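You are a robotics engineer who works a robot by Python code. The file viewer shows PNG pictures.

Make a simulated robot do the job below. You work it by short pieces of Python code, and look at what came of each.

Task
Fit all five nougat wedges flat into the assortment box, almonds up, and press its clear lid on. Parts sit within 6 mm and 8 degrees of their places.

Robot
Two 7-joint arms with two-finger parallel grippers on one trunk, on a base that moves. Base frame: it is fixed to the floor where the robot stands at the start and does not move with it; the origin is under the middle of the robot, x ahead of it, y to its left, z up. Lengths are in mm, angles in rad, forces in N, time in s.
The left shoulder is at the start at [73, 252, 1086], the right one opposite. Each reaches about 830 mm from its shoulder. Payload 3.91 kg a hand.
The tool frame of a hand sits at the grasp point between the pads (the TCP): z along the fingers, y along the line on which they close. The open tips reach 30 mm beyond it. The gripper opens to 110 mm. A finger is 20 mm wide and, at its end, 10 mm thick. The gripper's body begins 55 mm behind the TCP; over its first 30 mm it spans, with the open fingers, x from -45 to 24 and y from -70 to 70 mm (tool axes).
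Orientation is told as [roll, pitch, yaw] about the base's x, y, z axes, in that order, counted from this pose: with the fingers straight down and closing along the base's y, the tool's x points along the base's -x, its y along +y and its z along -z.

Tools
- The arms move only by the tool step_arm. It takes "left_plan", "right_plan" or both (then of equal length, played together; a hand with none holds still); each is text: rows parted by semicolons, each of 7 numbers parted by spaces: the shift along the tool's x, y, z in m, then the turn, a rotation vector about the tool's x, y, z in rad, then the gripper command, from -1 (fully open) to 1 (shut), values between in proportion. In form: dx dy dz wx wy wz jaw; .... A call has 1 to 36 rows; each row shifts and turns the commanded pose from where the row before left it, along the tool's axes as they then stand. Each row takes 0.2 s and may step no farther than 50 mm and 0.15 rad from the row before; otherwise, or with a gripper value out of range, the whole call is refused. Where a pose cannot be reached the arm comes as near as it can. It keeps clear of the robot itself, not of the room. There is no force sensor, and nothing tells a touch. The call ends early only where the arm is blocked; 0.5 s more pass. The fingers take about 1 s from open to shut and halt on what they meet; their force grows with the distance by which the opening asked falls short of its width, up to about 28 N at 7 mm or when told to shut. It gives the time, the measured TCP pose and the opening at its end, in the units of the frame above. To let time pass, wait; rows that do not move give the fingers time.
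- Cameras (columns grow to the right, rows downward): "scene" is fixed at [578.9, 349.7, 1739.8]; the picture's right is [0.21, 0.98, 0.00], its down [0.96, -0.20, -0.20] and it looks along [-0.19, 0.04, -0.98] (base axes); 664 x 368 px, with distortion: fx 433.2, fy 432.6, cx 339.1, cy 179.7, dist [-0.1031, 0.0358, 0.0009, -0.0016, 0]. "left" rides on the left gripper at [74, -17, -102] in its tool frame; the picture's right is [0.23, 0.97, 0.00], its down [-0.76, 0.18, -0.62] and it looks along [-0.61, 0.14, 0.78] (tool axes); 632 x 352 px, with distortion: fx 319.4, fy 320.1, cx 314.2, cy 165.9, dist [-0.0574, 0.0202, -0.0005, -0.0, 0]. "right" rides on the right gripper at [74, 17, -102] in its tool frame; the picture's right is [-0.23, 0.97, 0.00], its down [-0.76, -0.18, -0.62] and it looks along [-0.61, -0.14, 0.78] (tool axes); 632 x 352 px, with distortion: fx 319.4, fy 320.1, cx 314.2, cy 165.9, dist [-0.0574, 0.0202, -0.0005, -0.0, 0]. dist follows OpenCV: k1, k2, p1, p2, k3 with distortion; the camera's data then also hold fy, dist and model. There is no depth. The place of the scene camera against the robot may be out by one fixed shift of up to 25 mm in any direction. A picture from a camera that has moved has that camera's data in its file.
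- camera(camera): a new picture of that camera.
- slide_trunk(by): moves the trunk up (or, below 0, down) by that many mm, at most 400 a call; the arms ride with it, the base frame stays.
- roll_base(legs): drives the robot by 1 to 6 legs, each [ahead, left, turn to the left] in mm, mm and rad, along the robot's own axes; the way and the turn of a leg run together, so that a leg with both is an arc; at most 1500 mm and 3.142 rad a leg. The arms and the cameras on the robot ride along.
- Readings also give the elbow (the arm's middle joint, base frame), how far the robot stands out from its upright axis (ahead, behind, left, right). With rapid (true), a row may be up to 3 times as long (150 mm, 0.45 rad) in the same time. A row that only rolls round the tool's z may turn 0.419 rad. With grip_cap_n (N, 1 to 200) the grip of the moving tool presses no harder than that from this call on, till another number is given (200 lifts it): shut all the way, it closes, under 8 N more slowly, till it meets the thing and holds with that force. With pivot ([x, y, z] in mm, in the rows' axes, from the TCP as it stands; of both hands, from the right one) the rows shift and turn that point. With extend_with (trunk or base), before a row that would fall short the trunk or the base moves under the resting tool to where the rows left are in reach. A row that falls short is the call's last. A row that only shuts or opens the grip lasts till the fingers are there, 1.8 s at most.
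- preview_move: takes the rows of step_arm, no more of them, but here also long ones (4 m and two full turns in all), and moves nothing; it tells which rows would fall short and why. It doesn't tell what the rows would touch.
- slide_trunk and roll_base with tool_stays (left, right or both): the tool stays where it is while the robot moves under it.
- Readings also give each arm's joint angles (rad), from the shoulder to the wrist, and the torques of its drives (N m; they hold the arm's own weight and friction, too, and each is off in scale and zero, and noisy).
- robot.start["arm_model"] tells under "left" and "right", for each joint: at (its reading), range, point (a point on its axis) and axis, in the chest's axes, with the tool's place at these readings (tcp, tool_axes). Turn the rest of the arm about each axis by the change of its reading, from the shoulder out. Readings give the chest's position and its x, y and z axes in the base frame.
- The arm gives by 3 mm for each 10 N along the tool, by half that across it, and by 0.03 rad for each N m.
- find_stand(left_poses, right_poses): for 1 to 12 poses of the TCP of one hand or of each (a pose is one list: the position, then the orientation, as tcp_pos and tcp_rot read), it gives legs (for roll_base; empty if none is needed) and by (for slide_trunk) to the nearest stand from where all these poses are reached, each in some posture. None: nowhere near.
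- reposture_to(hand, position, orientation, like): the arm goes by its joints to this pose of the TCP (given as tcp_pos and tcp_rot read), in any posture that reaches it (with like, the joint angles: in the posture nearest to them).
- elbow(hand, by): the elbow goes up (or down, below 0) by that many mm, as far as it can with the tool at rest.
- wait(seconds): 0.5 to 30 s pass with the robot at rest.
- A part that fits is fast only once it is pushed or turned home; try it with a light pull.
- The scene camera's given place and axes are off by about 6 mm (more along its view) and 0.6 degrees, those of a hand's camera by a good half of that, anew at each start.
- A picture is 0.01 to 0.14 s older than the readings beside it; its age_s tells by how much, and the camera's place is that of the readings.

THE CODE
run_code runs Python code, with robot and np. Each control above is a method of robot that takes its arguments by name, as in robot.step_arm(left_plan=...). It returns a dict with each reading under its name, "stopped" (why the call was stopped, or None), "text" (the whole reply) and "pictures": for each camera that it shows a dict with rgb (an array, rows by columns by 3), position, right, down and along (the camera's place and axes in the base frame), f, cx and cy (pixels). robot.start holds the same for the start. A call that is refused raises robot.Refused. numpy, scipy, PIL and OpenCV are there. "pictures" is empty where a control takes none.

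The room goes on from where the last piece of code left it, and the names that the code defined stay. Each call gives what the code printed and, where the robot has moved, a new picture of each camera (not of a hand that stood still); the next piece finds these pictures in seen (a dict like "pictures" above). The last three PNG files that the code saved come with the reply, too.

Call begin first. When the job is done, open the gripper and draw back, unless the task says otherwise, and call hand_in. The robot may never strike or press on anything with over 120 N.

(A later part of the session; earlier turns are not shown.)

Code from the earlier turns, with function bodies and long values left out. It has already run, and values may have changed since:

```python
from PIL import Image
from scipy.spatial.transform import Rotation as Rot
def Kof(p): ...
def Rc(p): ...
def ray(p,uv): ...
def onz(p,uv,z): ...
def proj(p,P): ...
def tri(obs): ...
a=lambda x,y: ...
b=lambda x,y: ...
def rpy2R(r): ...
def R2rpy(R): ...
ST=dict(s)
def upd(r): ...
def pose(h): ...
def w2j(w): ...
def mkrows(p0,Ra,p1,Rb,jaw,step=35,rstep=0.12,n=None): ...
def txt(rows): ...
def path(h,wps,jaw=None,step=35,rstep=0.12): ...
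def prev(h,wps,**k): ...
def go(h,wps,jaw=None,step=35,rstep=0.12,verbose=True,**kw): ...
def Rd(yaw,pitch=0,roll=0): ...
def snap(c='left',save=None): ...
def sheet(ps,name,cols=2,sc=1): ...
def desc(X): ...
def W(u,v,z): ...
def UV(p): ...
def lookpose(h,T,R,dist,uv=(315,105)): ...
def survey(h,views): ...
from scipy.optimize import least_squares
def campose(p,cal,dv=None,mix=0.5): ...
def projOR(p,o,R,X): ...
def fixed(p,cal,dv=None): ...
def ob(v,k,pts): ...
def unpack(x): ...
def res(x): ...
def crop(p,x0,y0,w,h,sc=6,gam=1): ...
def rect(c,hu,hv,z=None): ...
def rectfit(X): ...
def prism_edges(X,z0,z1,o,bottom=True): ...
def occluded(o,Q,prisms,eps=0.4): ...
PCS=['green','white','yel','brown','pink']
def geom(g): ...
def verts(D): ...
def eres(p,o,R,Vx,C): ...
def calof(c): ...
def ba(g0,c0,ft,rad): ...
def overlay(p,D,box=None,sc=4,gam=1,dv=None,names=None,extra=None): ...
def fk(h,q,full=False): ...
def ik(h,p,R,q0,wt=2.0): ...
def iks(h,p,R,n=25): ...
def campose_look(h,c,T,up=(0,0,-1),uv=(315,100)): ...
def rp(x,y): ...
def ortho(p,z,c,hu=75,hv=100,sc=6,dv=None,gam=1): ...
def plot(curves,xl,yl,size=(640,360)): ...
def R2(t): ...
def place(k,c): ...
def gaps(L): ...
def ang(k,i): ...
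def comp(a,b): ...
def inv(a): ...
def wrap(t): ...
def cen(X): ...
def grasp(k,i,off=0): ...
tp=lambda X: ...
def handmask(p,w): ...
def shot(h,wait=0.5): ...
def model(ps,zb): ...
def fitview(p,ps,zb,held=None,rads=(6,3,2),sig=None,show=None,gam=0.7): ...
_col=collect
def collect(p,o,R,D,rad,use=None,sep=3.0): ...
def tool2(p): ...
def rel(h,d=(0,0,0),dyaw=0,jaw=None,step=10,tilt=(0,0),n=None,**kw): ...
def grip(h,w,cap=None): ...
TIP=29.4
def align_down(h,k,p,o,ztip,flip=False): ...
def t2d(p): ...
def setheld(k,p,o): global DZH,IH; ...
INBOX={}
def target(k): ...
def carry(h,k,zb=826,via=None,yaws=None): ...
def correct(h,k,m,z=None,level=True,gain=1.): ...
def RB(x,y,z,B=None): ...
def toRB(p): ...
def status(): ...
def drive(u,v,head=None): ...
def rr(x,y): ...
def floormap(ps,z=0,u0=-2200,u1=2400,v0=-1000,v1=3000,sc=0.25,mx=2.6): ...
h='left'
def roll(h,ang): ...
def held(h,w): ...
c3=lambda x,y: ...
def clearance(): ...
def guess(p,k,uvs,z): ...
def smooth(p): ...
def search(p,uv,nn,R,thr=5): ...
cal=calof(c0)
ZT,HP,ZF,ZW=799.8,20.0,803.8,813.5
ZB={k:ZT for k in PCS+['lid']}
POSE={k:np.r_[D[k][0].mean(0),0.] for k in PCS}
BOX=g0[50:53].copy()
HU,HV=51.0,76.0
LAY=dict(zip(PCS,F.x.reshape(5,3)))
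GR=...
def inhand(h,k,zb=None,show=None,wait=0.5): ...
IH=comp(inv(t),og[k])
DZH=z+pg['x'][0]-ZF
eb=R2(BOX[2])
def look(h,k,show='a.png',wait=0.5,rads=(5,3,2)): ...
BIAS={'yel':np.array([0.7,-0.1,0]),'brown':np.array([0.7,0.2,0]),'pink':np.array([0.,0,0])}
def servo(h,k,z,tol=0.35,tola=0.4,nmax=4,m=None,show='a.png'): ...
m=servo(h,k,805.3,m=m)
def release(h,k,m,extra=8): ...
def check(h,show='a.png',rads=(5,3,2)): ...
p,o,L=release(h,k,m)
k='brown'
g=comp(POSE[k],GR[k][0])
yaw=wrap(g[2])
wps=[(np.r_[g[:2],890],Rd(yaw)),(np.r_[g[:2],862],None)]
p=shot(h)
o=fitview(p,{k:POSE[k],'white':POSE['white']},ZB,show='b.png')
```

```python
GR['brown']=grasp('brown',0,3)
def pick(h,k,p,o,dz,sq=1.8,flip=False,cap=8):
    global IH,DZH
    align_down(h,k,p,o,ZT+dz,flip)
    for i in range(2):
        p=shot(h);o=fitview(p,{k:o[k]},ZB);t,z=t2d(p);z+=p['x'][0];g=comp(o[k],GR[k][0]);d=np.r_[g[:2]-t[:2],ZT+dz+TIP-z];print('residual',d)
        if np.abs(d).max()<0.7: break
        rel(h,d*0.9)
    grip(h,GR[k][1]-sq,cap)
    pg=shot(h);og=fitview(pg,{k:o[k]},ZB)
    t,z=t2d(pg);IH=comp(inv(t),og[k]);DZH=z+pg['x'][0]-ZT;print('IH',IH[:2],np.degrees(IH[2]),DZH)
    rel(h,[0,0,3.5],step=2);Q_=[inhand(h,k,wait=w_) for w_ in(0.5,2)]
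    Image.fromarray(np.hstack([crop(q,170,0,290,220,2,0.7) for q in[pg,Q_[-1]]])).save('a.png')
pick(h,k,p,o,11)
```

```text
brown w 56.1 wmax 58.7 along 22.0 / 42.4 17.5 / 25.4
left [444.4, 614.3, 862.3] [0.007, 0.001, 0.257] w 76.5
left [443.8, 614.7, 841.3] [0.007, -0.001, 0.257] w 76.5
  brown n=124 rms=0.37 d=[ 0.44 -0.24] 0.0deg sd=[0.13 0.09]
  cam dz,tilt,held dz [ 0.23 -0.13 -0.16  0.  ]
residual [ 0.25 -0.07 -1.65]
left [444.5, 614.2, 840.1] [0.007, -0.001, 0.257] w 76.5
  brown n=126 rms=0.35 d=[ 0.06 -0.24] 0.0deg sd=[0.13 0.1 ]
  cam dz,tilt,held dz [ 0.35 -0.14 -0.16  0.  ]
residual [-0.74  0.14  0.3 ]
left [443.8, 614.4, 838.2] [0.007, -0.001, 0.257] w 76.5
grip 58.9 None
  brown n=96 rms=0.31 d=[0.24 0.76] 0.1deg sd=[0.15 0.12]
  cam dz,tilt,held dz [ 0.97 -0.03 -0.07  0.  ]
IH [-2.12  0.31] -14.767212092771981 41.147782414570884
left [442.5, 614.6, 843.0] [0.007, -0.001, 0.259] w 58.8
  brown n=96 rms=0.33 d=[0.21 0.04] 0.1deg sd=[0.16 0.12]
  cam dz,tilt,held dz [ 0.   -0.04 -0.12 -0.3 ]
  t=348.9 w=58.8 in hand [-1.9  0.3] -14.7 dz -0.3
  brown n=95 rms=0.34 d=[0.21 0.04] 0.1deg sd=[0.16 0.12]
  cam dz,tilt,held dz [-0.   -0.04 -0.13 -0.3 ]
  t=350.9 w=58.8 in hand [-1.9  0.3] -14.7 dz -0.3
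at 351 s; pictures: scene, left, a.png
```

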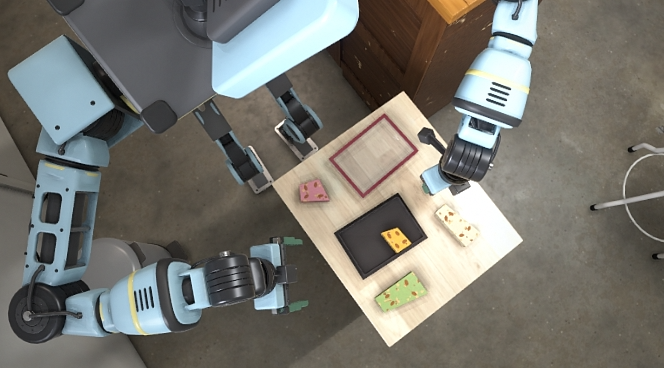

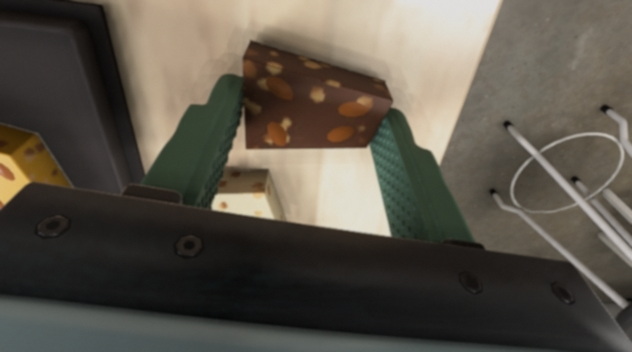

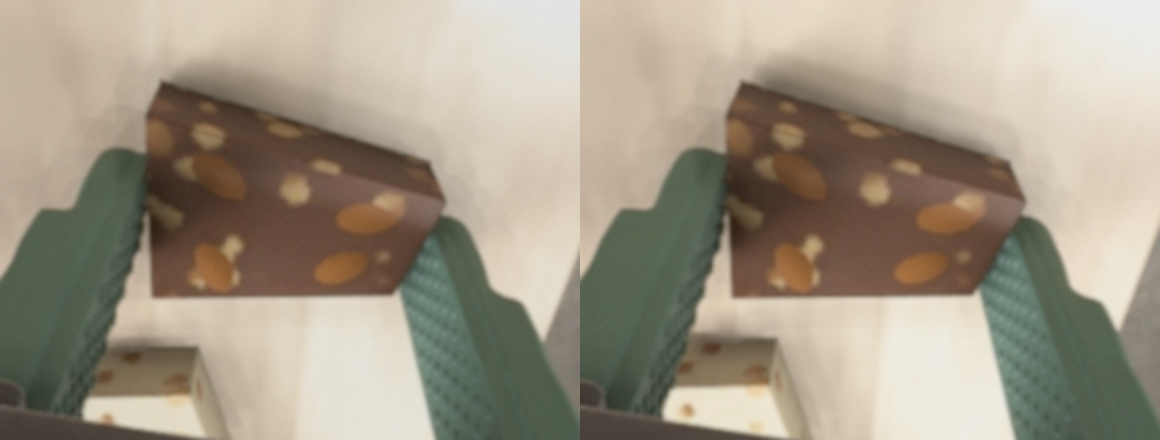

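```python
def carry(h,k,zc,off=(0,0),yaws=(),step=10,rstep=0.06,via=()):
    w0=ST[h+'_grip_width'];c=LAY[k]+BIAS.get(k,0)+np.r_[off,0];t=comp(comp(BOX,c),inv(IH));p0,R_=pose(h);z=zc+DZH
    wps=[(np.r_[p0[:2],z+3],None)]+[(np.r_[q[:2],z+3],Rd(q[2])) for q in via]+[(np.r_[t[:2],z+3],Rd(t[2]))]
    tx=prev(h,wps);print(tx)
    if 'every row' not in tx: return False
    for wp in wps:
        go(h,[wp],step=step,rstep=rstep)
        if not held(h,w0): return False
    print(clearance(),ST[h+'_joint angles']);return True
if carry(h,k,828,(-4,-6),via=[(490,500,1.1)]): m=look(h,k)
```

```text
every row is in reach
left at [441.9 614.1 871.9] [0.007, -0.001, 0.259] err [-0.5  -0.8  -0.25]  w 58.8 t 351.8
left at [489.3 499.5 873. ] [-0.003, -0.006, 1.09] err [-0.7  -0.5   0.85] 0.012 w 58.8 t 355.2
left at [555.1 451.8 870.9] [0.003, 0.003, 1.806] err [ 2.23 -0.23 -1.25] 0.0087 w 58.8 t 358.0
(209, 234) [2.447, 0.126, -2.149, 1.405, 2.037, -1.138, 2.449]
  brown n=102 rms=0.51 d=[-0.21 -0.58] 0.2deg sd=[0.16 0.16]
  box n=42 rms=0.14 d=[0.07 0.29] -0.1deg sd=[0.21 0.38]
  yel n=32 rms=0.16 d=[ 0.06 -0.16] 0.4deg sd=[0.19 0.34]
  cam dz,tilt,held dz [ 0.13 -0.05 -0.07  0.36]
ERR in tray frame [-2.33 -7.09] 0.56 deg bottom z 830.4 tilt mrad [5.52 1.98] w 58.8
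{'b-far': [3.3, 3.6], 'g-b': [-5.8, -5.3], 'p-b': [2.0, 2.2], 'b-y': [7.7, 7.5]}
at 358 s; pictures: scene, left, a.png
```

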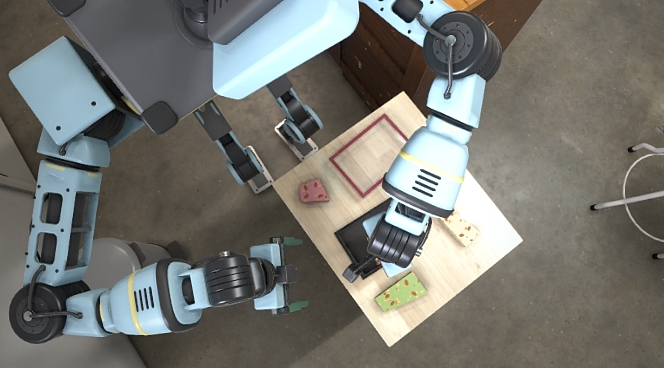

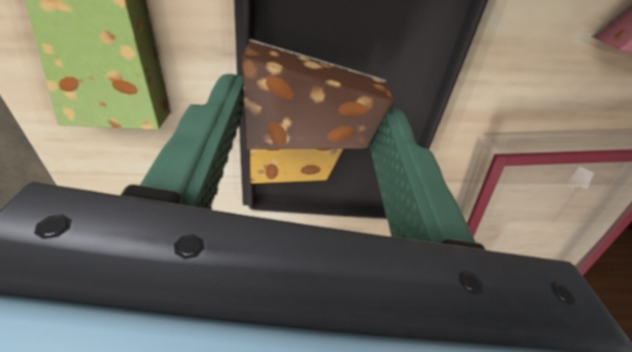

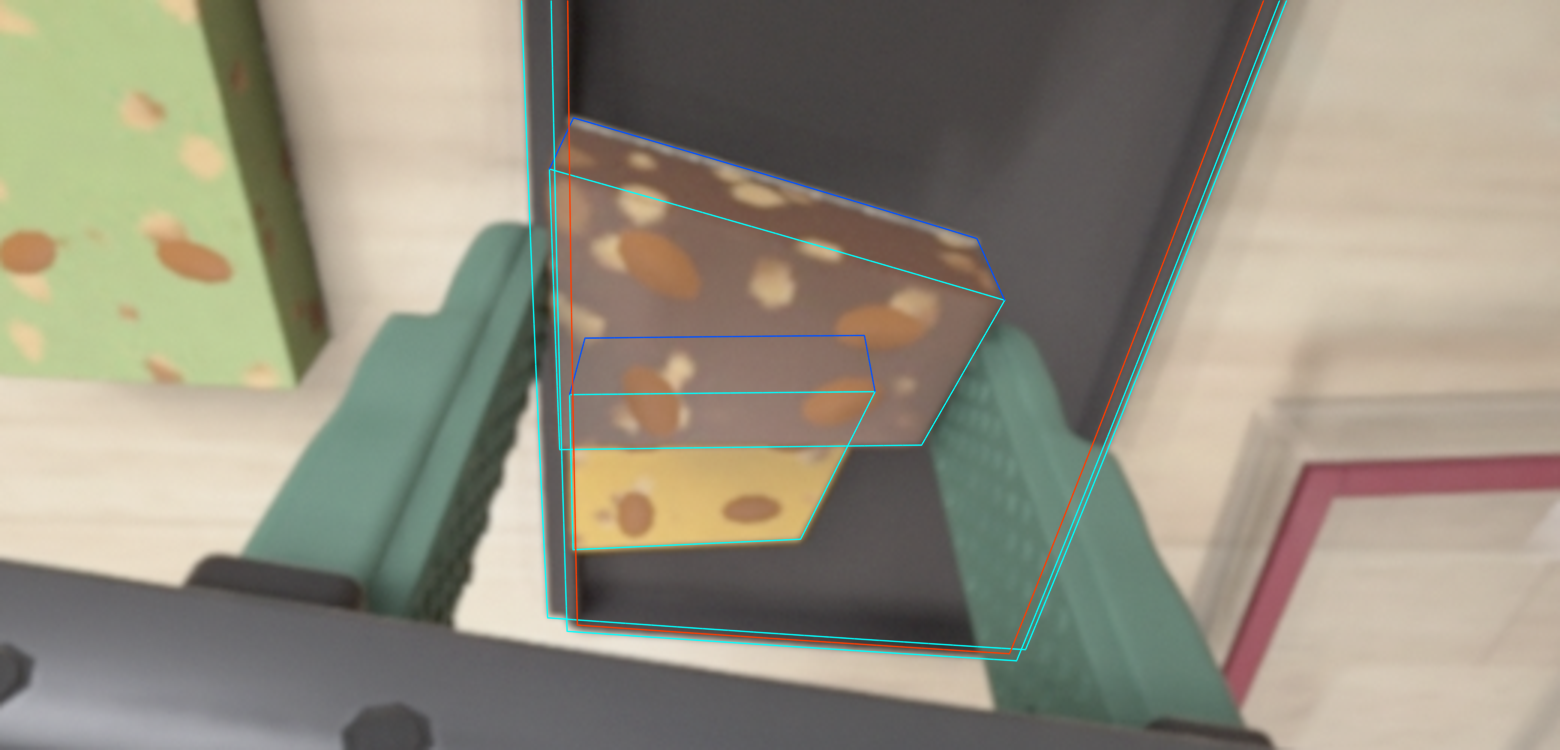

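```python
def collect(p,o,R,D,rad,use=None,sep=3.0):
    C=_col(p,o,R,D,rad,use,sep);names=list(D)
    if use is not None and len(C):
        pc=np.array([names[int(a_)//8] in PCS for a_ in C[:,0]]);bot=(C[:,0]%8<4)&(C[:,1]%8<4);C=C[~(pc&bot)]
    return C
t,z=t2d(pg_:=m['p']);o=fitview(pg_,{k:comp(t,IH)},{k:z-DZH},held=k);print(comp(inv(t),o[k]),IH)
eb=R2(BOX[2]);rel(h,np.r_[eb@[-1,1],816-m['z']],step=5);m=look(h,k,None)
assert min(gaps({**LAY,**m['L']})['b-far'])>2 and min(gaps({**LAY,**m['L']})['b-y'])>2
rel(h,[0,0,806-m['z']],step=4);m=look(h,k)
```

```text
brown n=73 rms=0.60 d=[-0.23 -0.42] 0.5deg sd=[0.15 0.31]
  cam dz,tilt,held dz [-0.   -0.05 -0.03  0.14]
[-2.48  0.64 -0.25] [-2.12  0.31 -0.26]
left [554.4, 454.2, 856.5] [0.006, 0.002, 1.803] w 58.8
  brown n=71 rms=0.36 d=[-0.15 -0.37] 0.2deg sd=[0.15 0.3 ]
  box n=33 rms=0.08 d=[0.01 0.  ] -0.1deg sd=[0.7  1.88]
  yel n=42 rms=0.18 d=[-0.29  0.22] 0.3deg sd=[0.15 0.34]
  cam dz,tilt,held dz [ 0.6  -0.03  0.07  0.14]
ERR in tray frame [-2.86 -5.5 ] 0.49 deg bottom z 816.3 tilt mrad [4.89 2.32] w 58.8
{'b-far': [3.8, 4.1], 'g-b': [-4.4, -3.9], 'p-b': [1.1, 1.3], 'b-y': [6.8, 6.5]}
left [551.9, 452.3, 847.2] [0.006, 0.002, 1.803] w 58.8
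  brown n=73 rms=0.34 d=[-0.16 -0.18] 0.2deg sd=[0.13 0.29]
  box n=29 rms=0.13 d=[-0.78 -0.29] -0.0deg sd=[0.71 1.88]
  yel n=68 rms=0.22 d=[-1.21  0.58] 0.1deg sd=[0.13 0.26]
  cam dz,tilt,held dz [ 0.1   0.68 -0.12 -0.32]
ERR in tray frame [-4.16 -5.63] 0.48 deg bottom z 806.4 tilt mrad [6.12 2.13] w 58.8
{'b-far': [5.1, 5.4], 'g-b': [-4.7, -4.2], 'p-b': [-0.2, 0.0], 'b-y': [7.6, 7.0]}
at 361 s; pictures: scene, left, a.png
```

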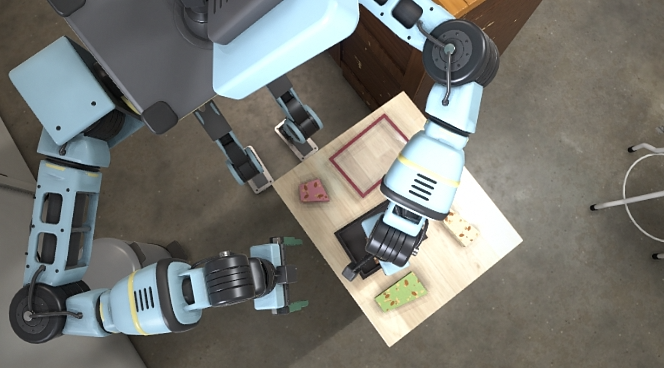

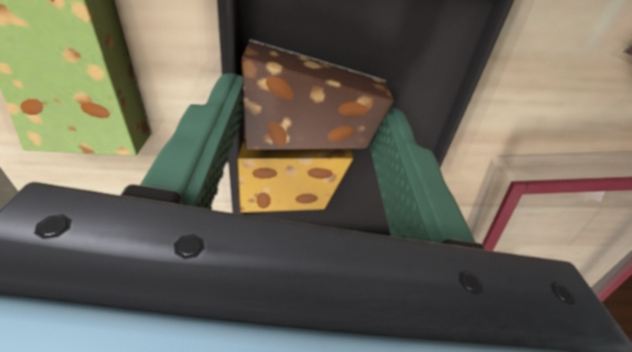

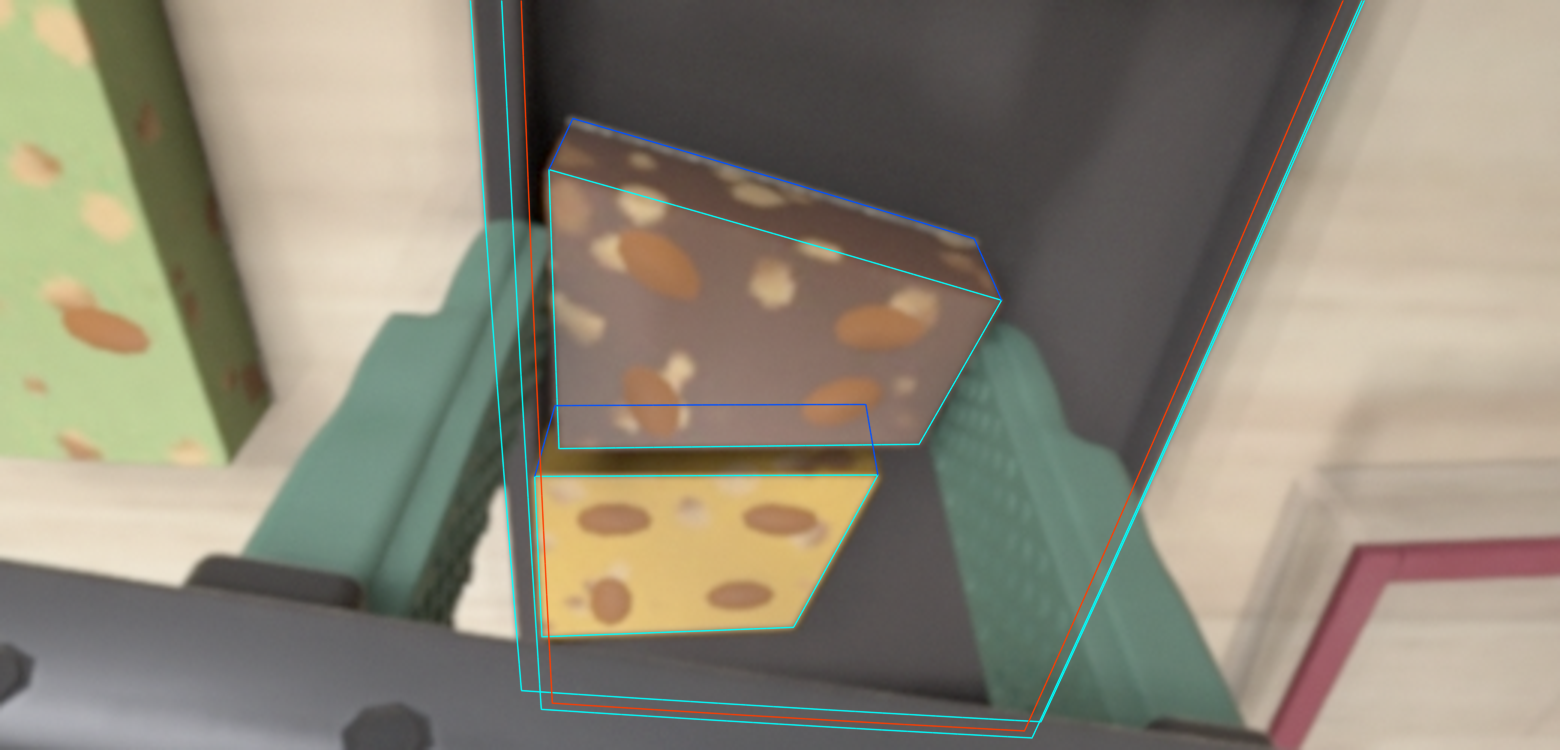

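```python
def fitview(p,ps,zb,held=None,rads=(6,3,2),sig=None,show=None,gam=0.7,tie=None,ts=0.25):
    ks=list(ps);x=np.r_[np.concatenate([ps[k] for k in ks]),np.zeros(4)];x00=x.copy()
    sg=np.r_[np.concatenate([np.array([1,1,1/40])*(sig or {}).get(k,4) for k in ks]),0.7,1.5,1.5,0.4]
    o0,R0_=campose(p,cal)
    def cam(x):
        Z=Rot.from_rotvec([x[-3]/1000,x[-2]/1000,0]).as_matrix();tp_=p.get('tp',o0)
        return tp_+Z@(o0-tp_)+[0,0,x[-4]],Z@R0_
    def md(x):
        z=dict(zb)
        if held: z[held]=zb[held]+x[-4]+x[-1]
        return model({k:x[3*i:3*i+3] for i,k in enumerate(ks)},z)
    def ties(x):
        if not tie: return []
        c={k:x[3*i:3*i+3] for i,k in enumerate(ks)}
        return np.concatenate([(comp(inv(c['box']),c[k])-v)*[1,1,40]/ts for k,v in tie.items()])
    for rad in rads:
        C=collect(p,*cam(x),md(x),rad,use=ks+['wall'])
        def r(x):
            e=eres(p,*cam(x),verts(md(x)),C)/0.7;return np.r_[np.sign(e)*np.sqrt(np.log1p(e*e))*0.7,(x-x00)/sg,ties(x)]
        F=least_squares(r,x,x_scale=sg,max_nfev=25);x=F.x
    sd=np.sqrt(np.diag(np.linalg.inv(F.jac.T@F.jac)));M=md(x);names=list(M)
    e=eres(p,*cam(x),verts(M),C);out={k:x[3*i:3*i+3] for i,k in enumerate(ks)};s_=''
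    for i,k in enumerate(ks):
        m=(C[:,0]//8==names.index(k));s_+=' | %s n=%d rms=%.2f d=%s %.1fdeg'%(k,m.sum(),np.sqrt(np.mean(e[m]**2)) if m.any() else 0,(out[k]-ps[k])[:2].round(1),np.degrees(out[k][2]-ps[k][2]))
    print(s_,'cam',x[-4:].round(1))
    o,R=cam(x);q=dict(p);q.update(position=o,right=R[:,0],down=R[:,1],along=R[:,2],cam='none',name=None);q.pop('tp',None);p['fit']=q;p['x']=x[-4:];p['M']=M
    if show: Image.fromarray(overlay(q,M,(60,0,520,250),3,gam,extra=[rect(out['box'],HU,HV,ZW)] if 'box' in out else None)).save(show)
    return out
def look(h,k,show='a.png',wait=0.5,rads=(5,3,2)):
    p=shot(h,wait);t,z=t2d(p);ps={k:comp(t,IH),'box':BOX};zb={k:z-DZH}
    for kk,c in INBOX.items(): ps[kk]=comp(BOX,c);zb[kk]=ZF
    o=fitview(p,ps,zb,held=k,show=show,sig={kk:2 for kk in ps},rads=rads,tie=dict(INBOX))
    L={kk:comp(inv(o['box']),o[kk]) for kk in o if kk!='box'}
    e=L[k]-(LAY[k]+BIAS.get(k,0));e[2]=wrap(e[2]);zz=zb[k]+p['x'][0]+p['x'][3]*0.5
    print('ERR in tray frame',e[:2],'%.2f deg'%np.degrees(e[2]),'bottom z %.1f'%zz,'tilt mrad',R2rpy(tool2(p)[1])[:2]*1000,'w',p['w'])
    LL=dict(LAY);LL.update(INBOX);LL.update(L);G_=gaps(LL);print({a_:b_.round(1).tolist() for a_,b_ in G_.items() if k[0] in a_.split('-')})
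    return dict(p=p,o=o,e=e,z=zz,L=L,t=t,g=G_)
m=look(h,k,None,0);correct(h,k,m,805.5,gain=0.8);m=servo(h,k,805.3)
```

```text
| brown n=74 rms=0.34 d=[-0.2 -0.3] 0.1deg | box n=29 rms=0.13 d=[-1.1  0.6] -0.0deg | yel n=68 rms=0.22 d=[-1.2  0.6] -0.0deg cam [ 0.1  0.6 -0.  -0.1]
ERR in tray frame [-4.18 -6.7 ] 0.40 deg bottom z 806.4 tilt mrad [6.12 2.13] w 58.8
{'b-far': [5.2, 5.4], 'g-b': [-5.8, -5.3], 'p-b': [0.1, 0.2], 'b-y': [7.7, 7.1]}
corr [1.3  6.19] -0.32
left [553.4, 460.8, 845.5] [0.006, 0.002, 1.803] w 58.8
 | brown n=62 rms=0.39 d=[-0.4 -0.1] 0.1deg | box n=35 rms=0.13 d=[-0.7  1. ] 0.0deg | yel n=46 rms=0.28 d=[-0.8  1. ] 0.1deg cam [ 0.2 -0.1 -0.1  0.1]
ERR in tray frame [0.06 1.07] 0.41 deg bottom z 805.0 tilt mrad [4.96 1.64] w 58.8
{'b-far': [0.9, 1.2], 'g-b': [2.7, 3.1], 'p-b': [2.2, 2.4], 'b-y': [0.4, -0.1]}
corr [ 0.3  -0.92] -0.37
left [553.8, 458.5, 846.2] [-0.004, -0.003, 1.794] w 58.8
 | brown n=46 rms=0.41 d=[-0.1 -0.1] 0.4deg | box n=35 rms=0.13 d=[-0.3 -0.1] -0.0deg | yel n=47 rms=0.25 d=[-0.4 -0.1] 0.1deg cam [-0.3  0.1 -0.  -0.1]
ERR in tray frame [-0.23  0.26] 0.14 deg bottom z 804.6 tilt mrad [-2.12 -1.25] w 58.8
{'b-far': [1.3, 1.4], 'g-b': [2.0, 2.1], 'p-b': [2.2, 2.2], 'b-y': [1.0, 0.8]}
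at 364 s; pictures: scene, left, a.png
```

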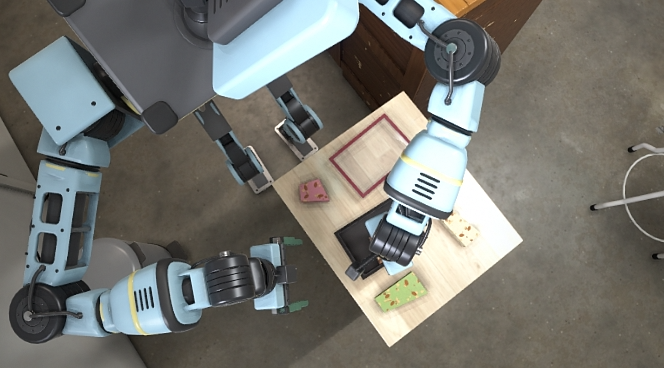

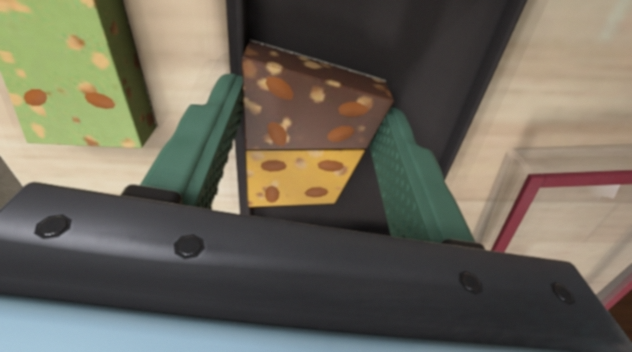

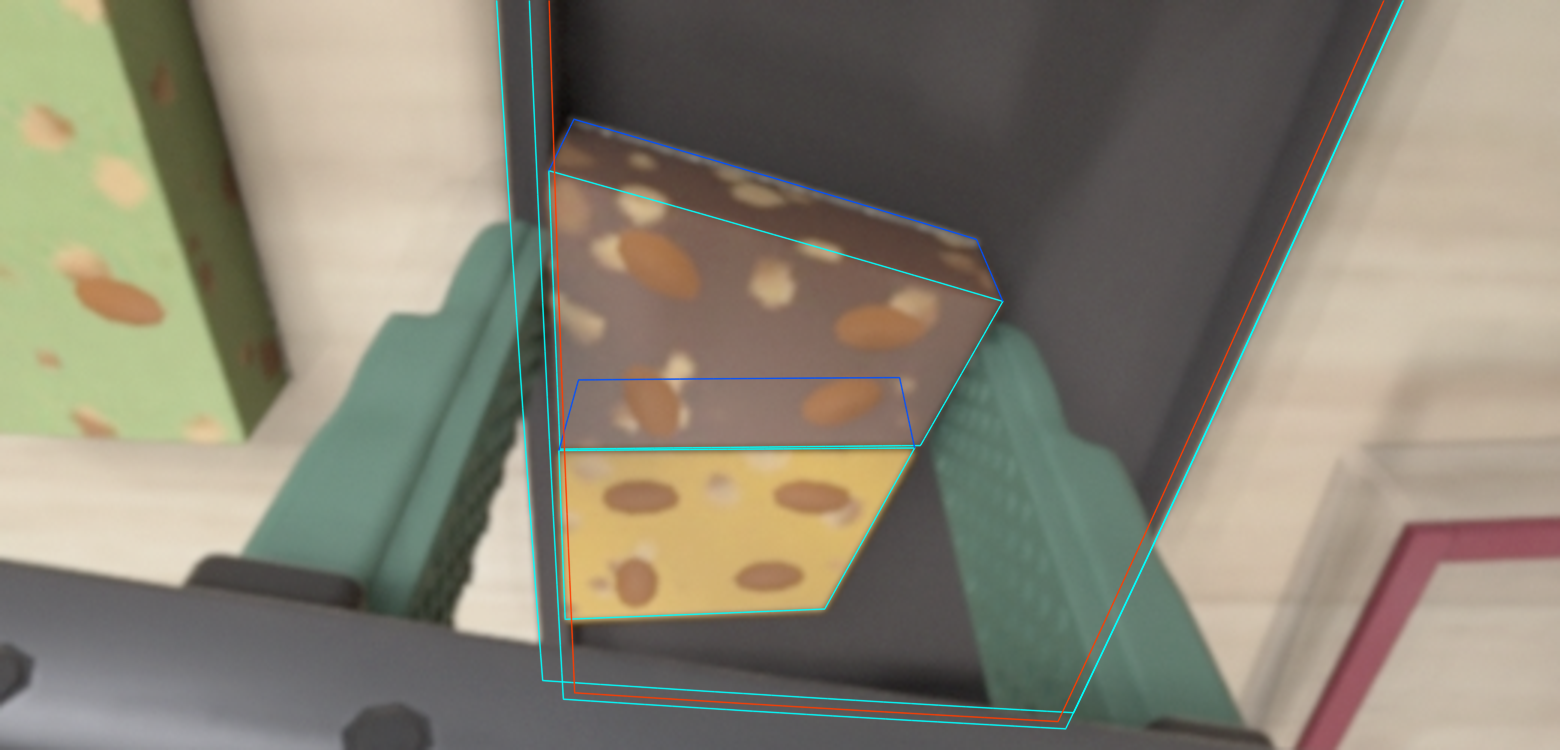

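```python
p,o,L=release(h,k,m)
def overview(h,yaw,pitch=0.3,dist=215,pre=()):
    q,Q=lookpose(h,np.r_[BOX[:2],820],Rd(yaw,pitch),dist,uv=(305 if h=='left' else 320,105));wps=list(pre)+[(q,Q)];tx=prev(h,wps)
    if 'every row' not in tx: print(tx);return
    go(h,wps,jaw=-1,step=25);return check(h)
p,o,L=overview(h,0.2,pre=[(np.r_[pose(h)[0][:2],910],None)]);INBOX.update(L)
```

```text
left [554.0, 458.8, 846.0] [-0.003, -0.001, 1.795] w 58.8
grip 66.8 None
left [554.2, 459.3, 856.7] [-0.003, -0.001, 1.795] w 66.8
left [554.6, 458.2, 880.9] [-0.004, -0.001, 1.795] w 66.8
 | box n=50 rms=0.11 d=[-0.2  1.1] -0.0deg | yel n=41 rms=0.16 d=[-0.3  0.7] 0.4deg | brown n=54 rms=0.36 d=[0.2 0.6] 0.1deg cam [ 0.9 -0.1 -0.   0. ]
yel off layout [ 0.5  -0.33] 0.18
brown off layout [ 0.67 -0.1 ] 0.29
{'b-far': [1.1, 1.2], 'y-far': [1.2, 1.1], 'g-b': [1.4, 1.7], 'w-y': [1.9, 1.7], 'p-b': [2.5, 2.6], 'p-y': [1.9, 2.5], 'b-y': [1.2, 1.1]}
left at [527.8 461.6 921.6] [-0.001, 0.303, 0.196] err [-0.97  0.76  1.51] 0.0049 w 109.5 t 370.6
 | box n=130 rms=0.26 d=[ 0.1 -0.2] -0.0deg | yel n=24 rms=0.09 d=[-0.1 -0.2] 0.3deg | brown n=25 rms=0.19 d=[ 0.6 -0.4] -0.2deg cam [-0.1 -0.2  0.3  0. ]
yel off layout [ 0.61 -0.01] 0.16
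brown off layout [0.85 0.12] -0.03
{'b-far': [1.0, 0.9], 'y-far': [1.0, 1.0], 'g-b': [1.8, 1.8], 'w-y': [1.7, 1.4], 'p-b': [2.7, 2.6], 'p-y': [2.0, 2.5], 'b-y': [1.2, 1.4]}
at 371 s; pictures: scene, left, a.png
```

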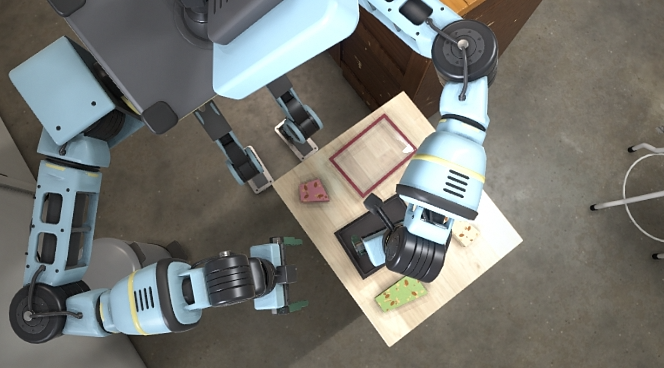

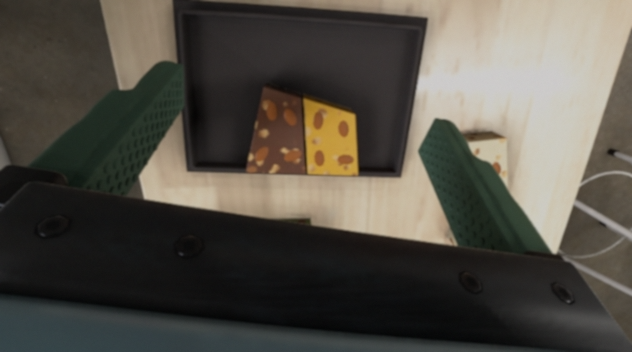

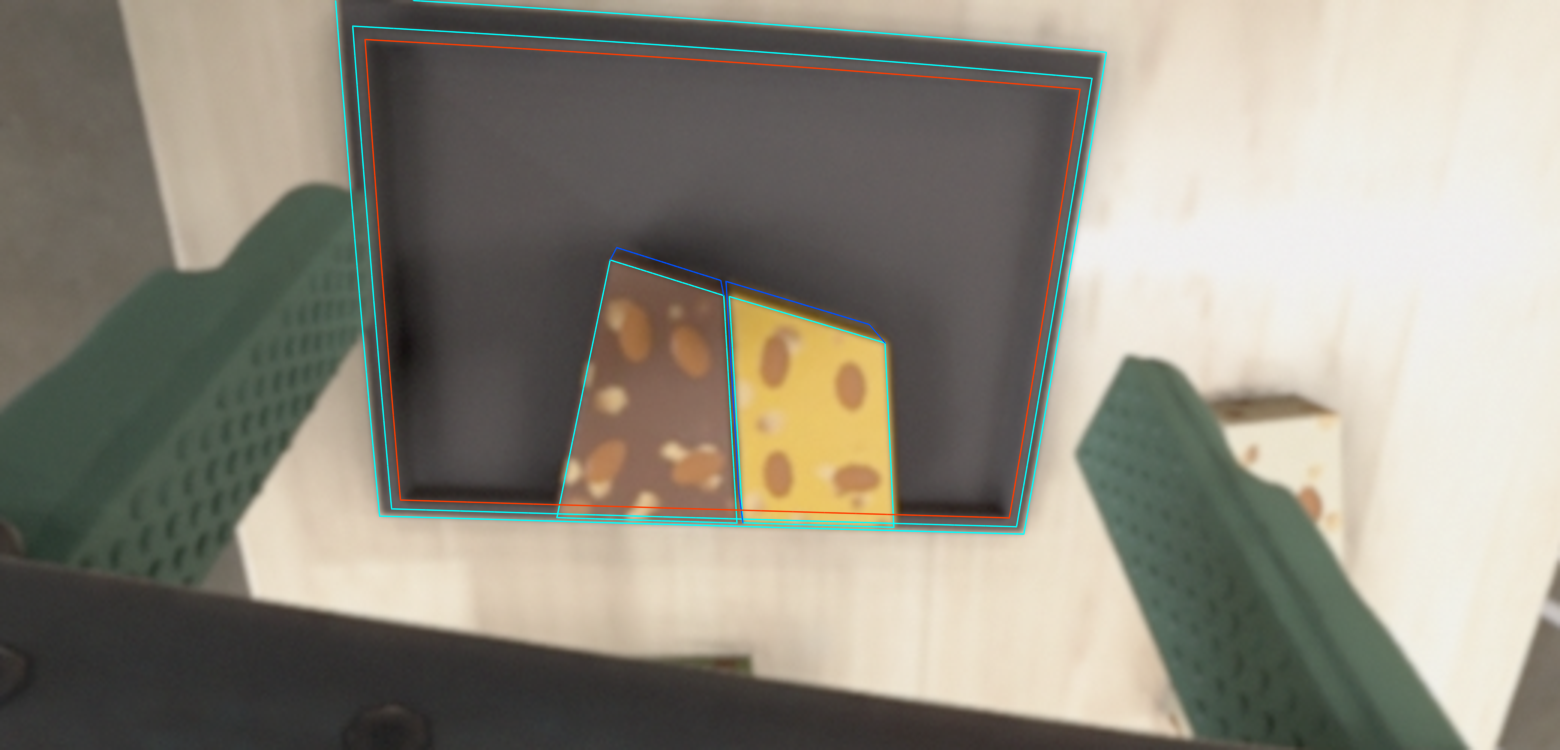

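```python
go('left',[(W(740,420,980),Rd(0.4))]);print(clearance())
h='right';k='pink';GR[k]=grasp('pink',0,-5);g=comp(POSE[k],GR[k][0]);yaw=wrap(g[2]);print(yaw)
wps=[(W(560,60,930),Rd(0.8,-0.1)),(np.r_[g[:2],900],Rd(yaw)),(np.r_[g[:2],864],None)];print(prev(h,wps));go(h,wps,jaw=w2j(76),step=25);print(ST['right_joint angles'])
p=shot(h);o=fitview(p,{k:POSE[k]},ZB,show='b.png')
```

```text
left at [502.  688.4 979.5] [-0.003, 0.0, 0.397] err [ 1.69  0.15 -0.5 ] 0.0042 w 109.5 t 372.9
(182, 160)
pink w 50.9 wmax 54.4 along 18.4 / 37.1 19.0 / 52.9
0.07427367260792561
every row is in reach
right at [398.7 334.2 863.3] [-0.004, 0.005, 0.077] err [-2.95 -0.3  -0.7 ]  w 75.9 t 376.5
[1.937, 0.283, -1.511, 2.079, -1.705, 1.662, -1.0]
 | pink n=62 rms=0.15 d=[-0.2 -0.8] 0.1deg cam [ 0.1  0.  -0.   0. ]
at 377 s; pictures: scene, right, left, b.png
```

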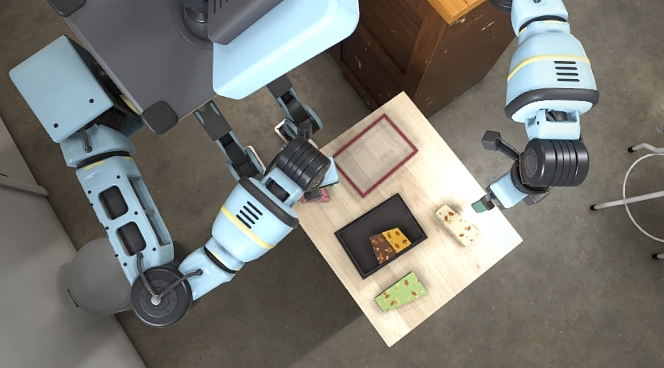

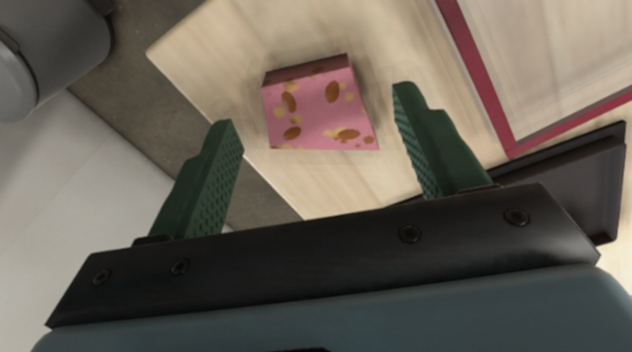

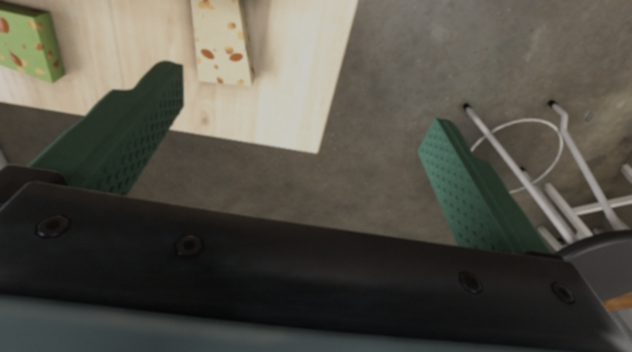

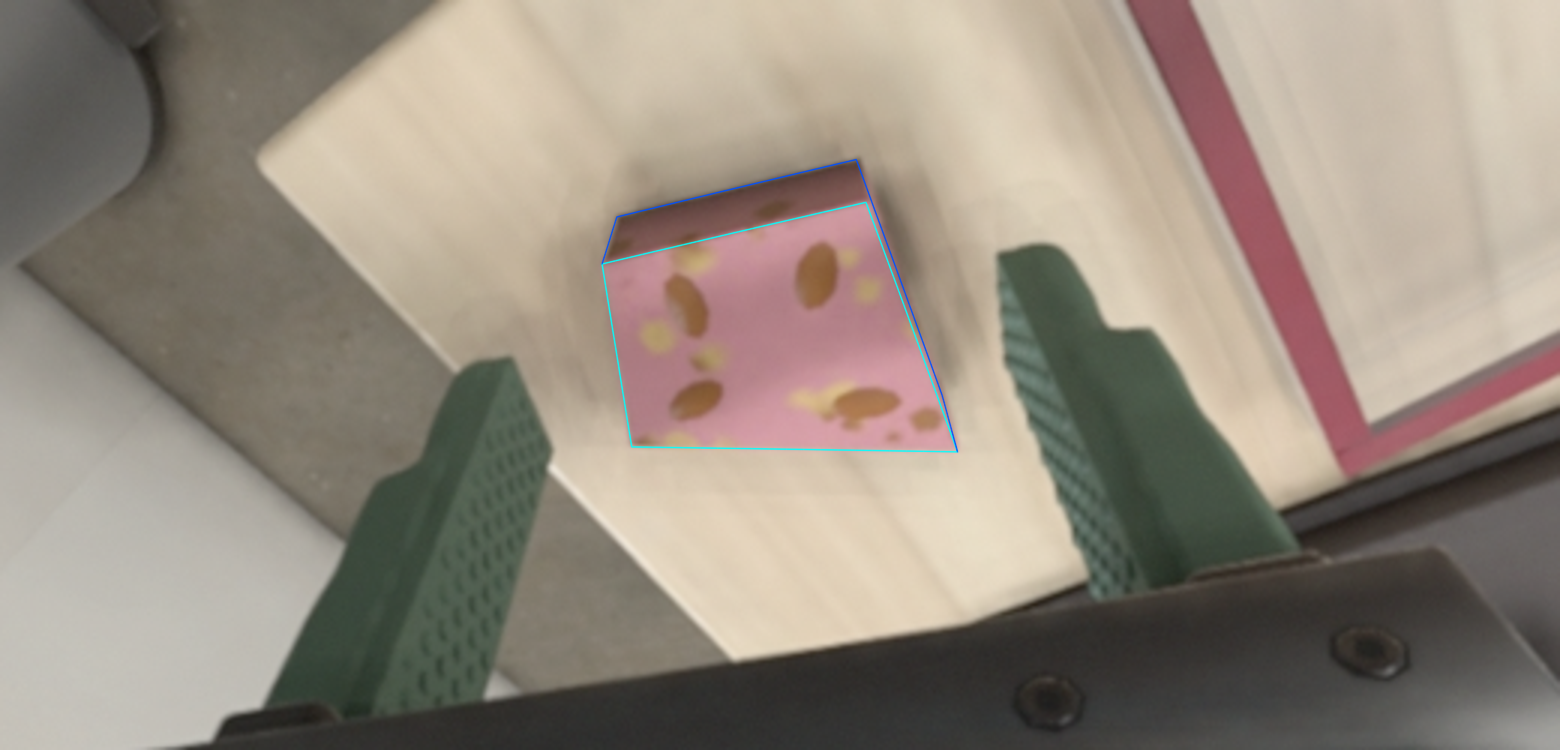

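```python
pick(h,k,p,o,7)
```

```text
right [401.4, 334.6, 862.8] [0.004, 0.0, 0.078] w 75.9
right [401.0, 333.6, 836.9] [0.004, 0.0, 0.078] w 75.9
 | pink n=70 rms=0.22 d=[1.2 0. ] 0.1deg cam [ 0.2  0.1 -0.1  0. ]
residual [ 0.53 -0.07 -0.63]
grip 54.7 None
 | pink n=53 rms=0.17 d=[-1.2  0.5] 0.1deg cam [ 0.5  0.  -0.2  0. ]
IH [4.06 0.81] -4.145953665197849 36.41554450287936
right [401.5, 333.3, 840.2] [0.003, -0.005, 0.076] w 54.7
 | pink n=54 rms=0.16 d=[0.1 0. ] -0.0deg cam [ 0.   0.  -0.1 -0.1]
  t=382.8 w=54.7 in hand [4.14 0.84] -4.15 dz -0.1
 | pink n=52 rms=0.14 d=[0.1 0. ] 0.0deg cam [ 0.   0.  -0.1 -0.1]
  t=384.8 w=54.7 in hand [4.14 0.83] -4.13 dz -0.11
at 385 s; pictures: scene, right, a.png
```

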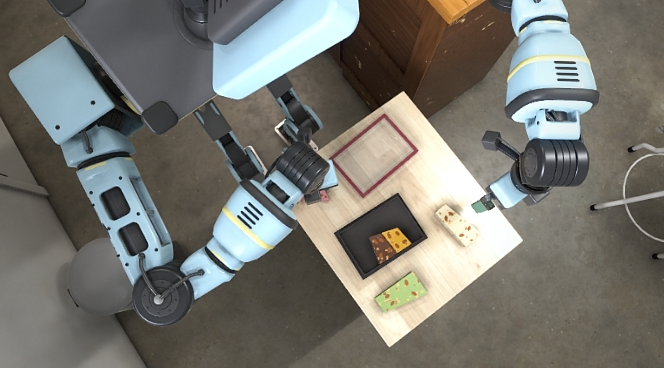

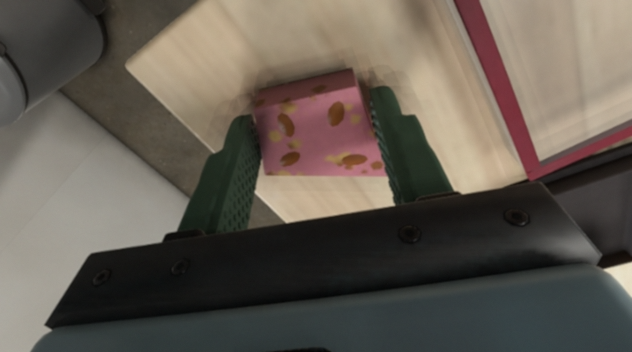

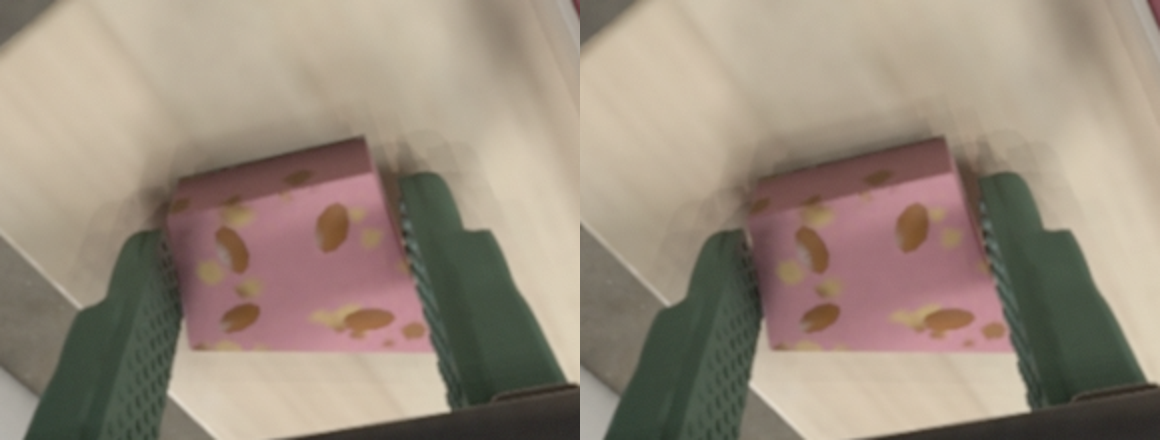

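```python
BIAS['pink']=np.array([0.9,6,0])
if carry(h,k,828,via=[(495,370,0.2)]): m=servo(h,k,826.5,tol=0.6,tola=0.6)
```

```text
every row is in reach
right at [399.9 333.6 866.9] [0.003, -0.005, 0.077] err [-1.7   0.2  -0.52]  w 54.7 t 385.7
right at [495.9 370.2 866.9] [0.001, 0.004, 0.199] err [ 0.9   0.2  -0.52] 0.0042 w 54.7 t 388.3
right at [497.2 461.8 866.8] [-0.003, 0.001, 0.343] err [-0.55 -0.37 -0.62] 0.0038 w 54.7 t 390.7
(181, 159) [1.995, 0.017, -1.497, 1.37, -1.7, 1.621, -1.707]
 | pink n=48 rms=0.18 d=[-0.1 -0.3] 0.3deg | box n=86 rms=0.25 d=[ 0.7 -0.4] -0.1deg | yel n=2 rms=0.07 d=[ 0.7 -0.4] -0.1deg | brown n=9 rms=0.20 d=[ 0.7 -0.4] -0.0deg cam [ 0.3  0.2  0.3 -0. ]
ERR in tray frame [-0.38  0.51] 0.33 deg bottom z 830.5 tilt mrad [-3.62 -1.24] w 54.7
{'p-near': [2.1, 2.6], 'g-p': [7.8, 8.5], 'w-p': [-4.8, -4.4], 'p-b': [3.8, 3.6], 'p-y': [3.3, 3.6]}
corr [ 0.47 -0.29] -0.3
right [497.4, 462.4, 863.6] [-0.004, 0.002, 0.332] w 54.7
 | pink n=50 rms=0.25 d=[-0.1 -0.3] 0.3deg | box n=87 rms=0.32 d=[ 0.4 -0.5] -0.0deg | yel n=0 rms=0.00 d=[ 0.4 -0.5] -0.0deg | brown n=10 rms=0.16 d=[ 0.4 -0.5] 0.0deg cam [ 0.   0.3  0.3 -0. ]
ERR in tray frame [-0.35  0.28] -0.20 deg bottom z 826.6 tilt mrad [-3.23 -0.05] w 54.7
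{'p-near': [2.4, 2.4], 'g-p': [7.8, 8.1], 'w-p': [-4.3, -4.3], 'p-b': [3.7, 3.8], 'p-y': [2.9, 3.6]}
at 392 s; pictures: scene, right, a.png
```

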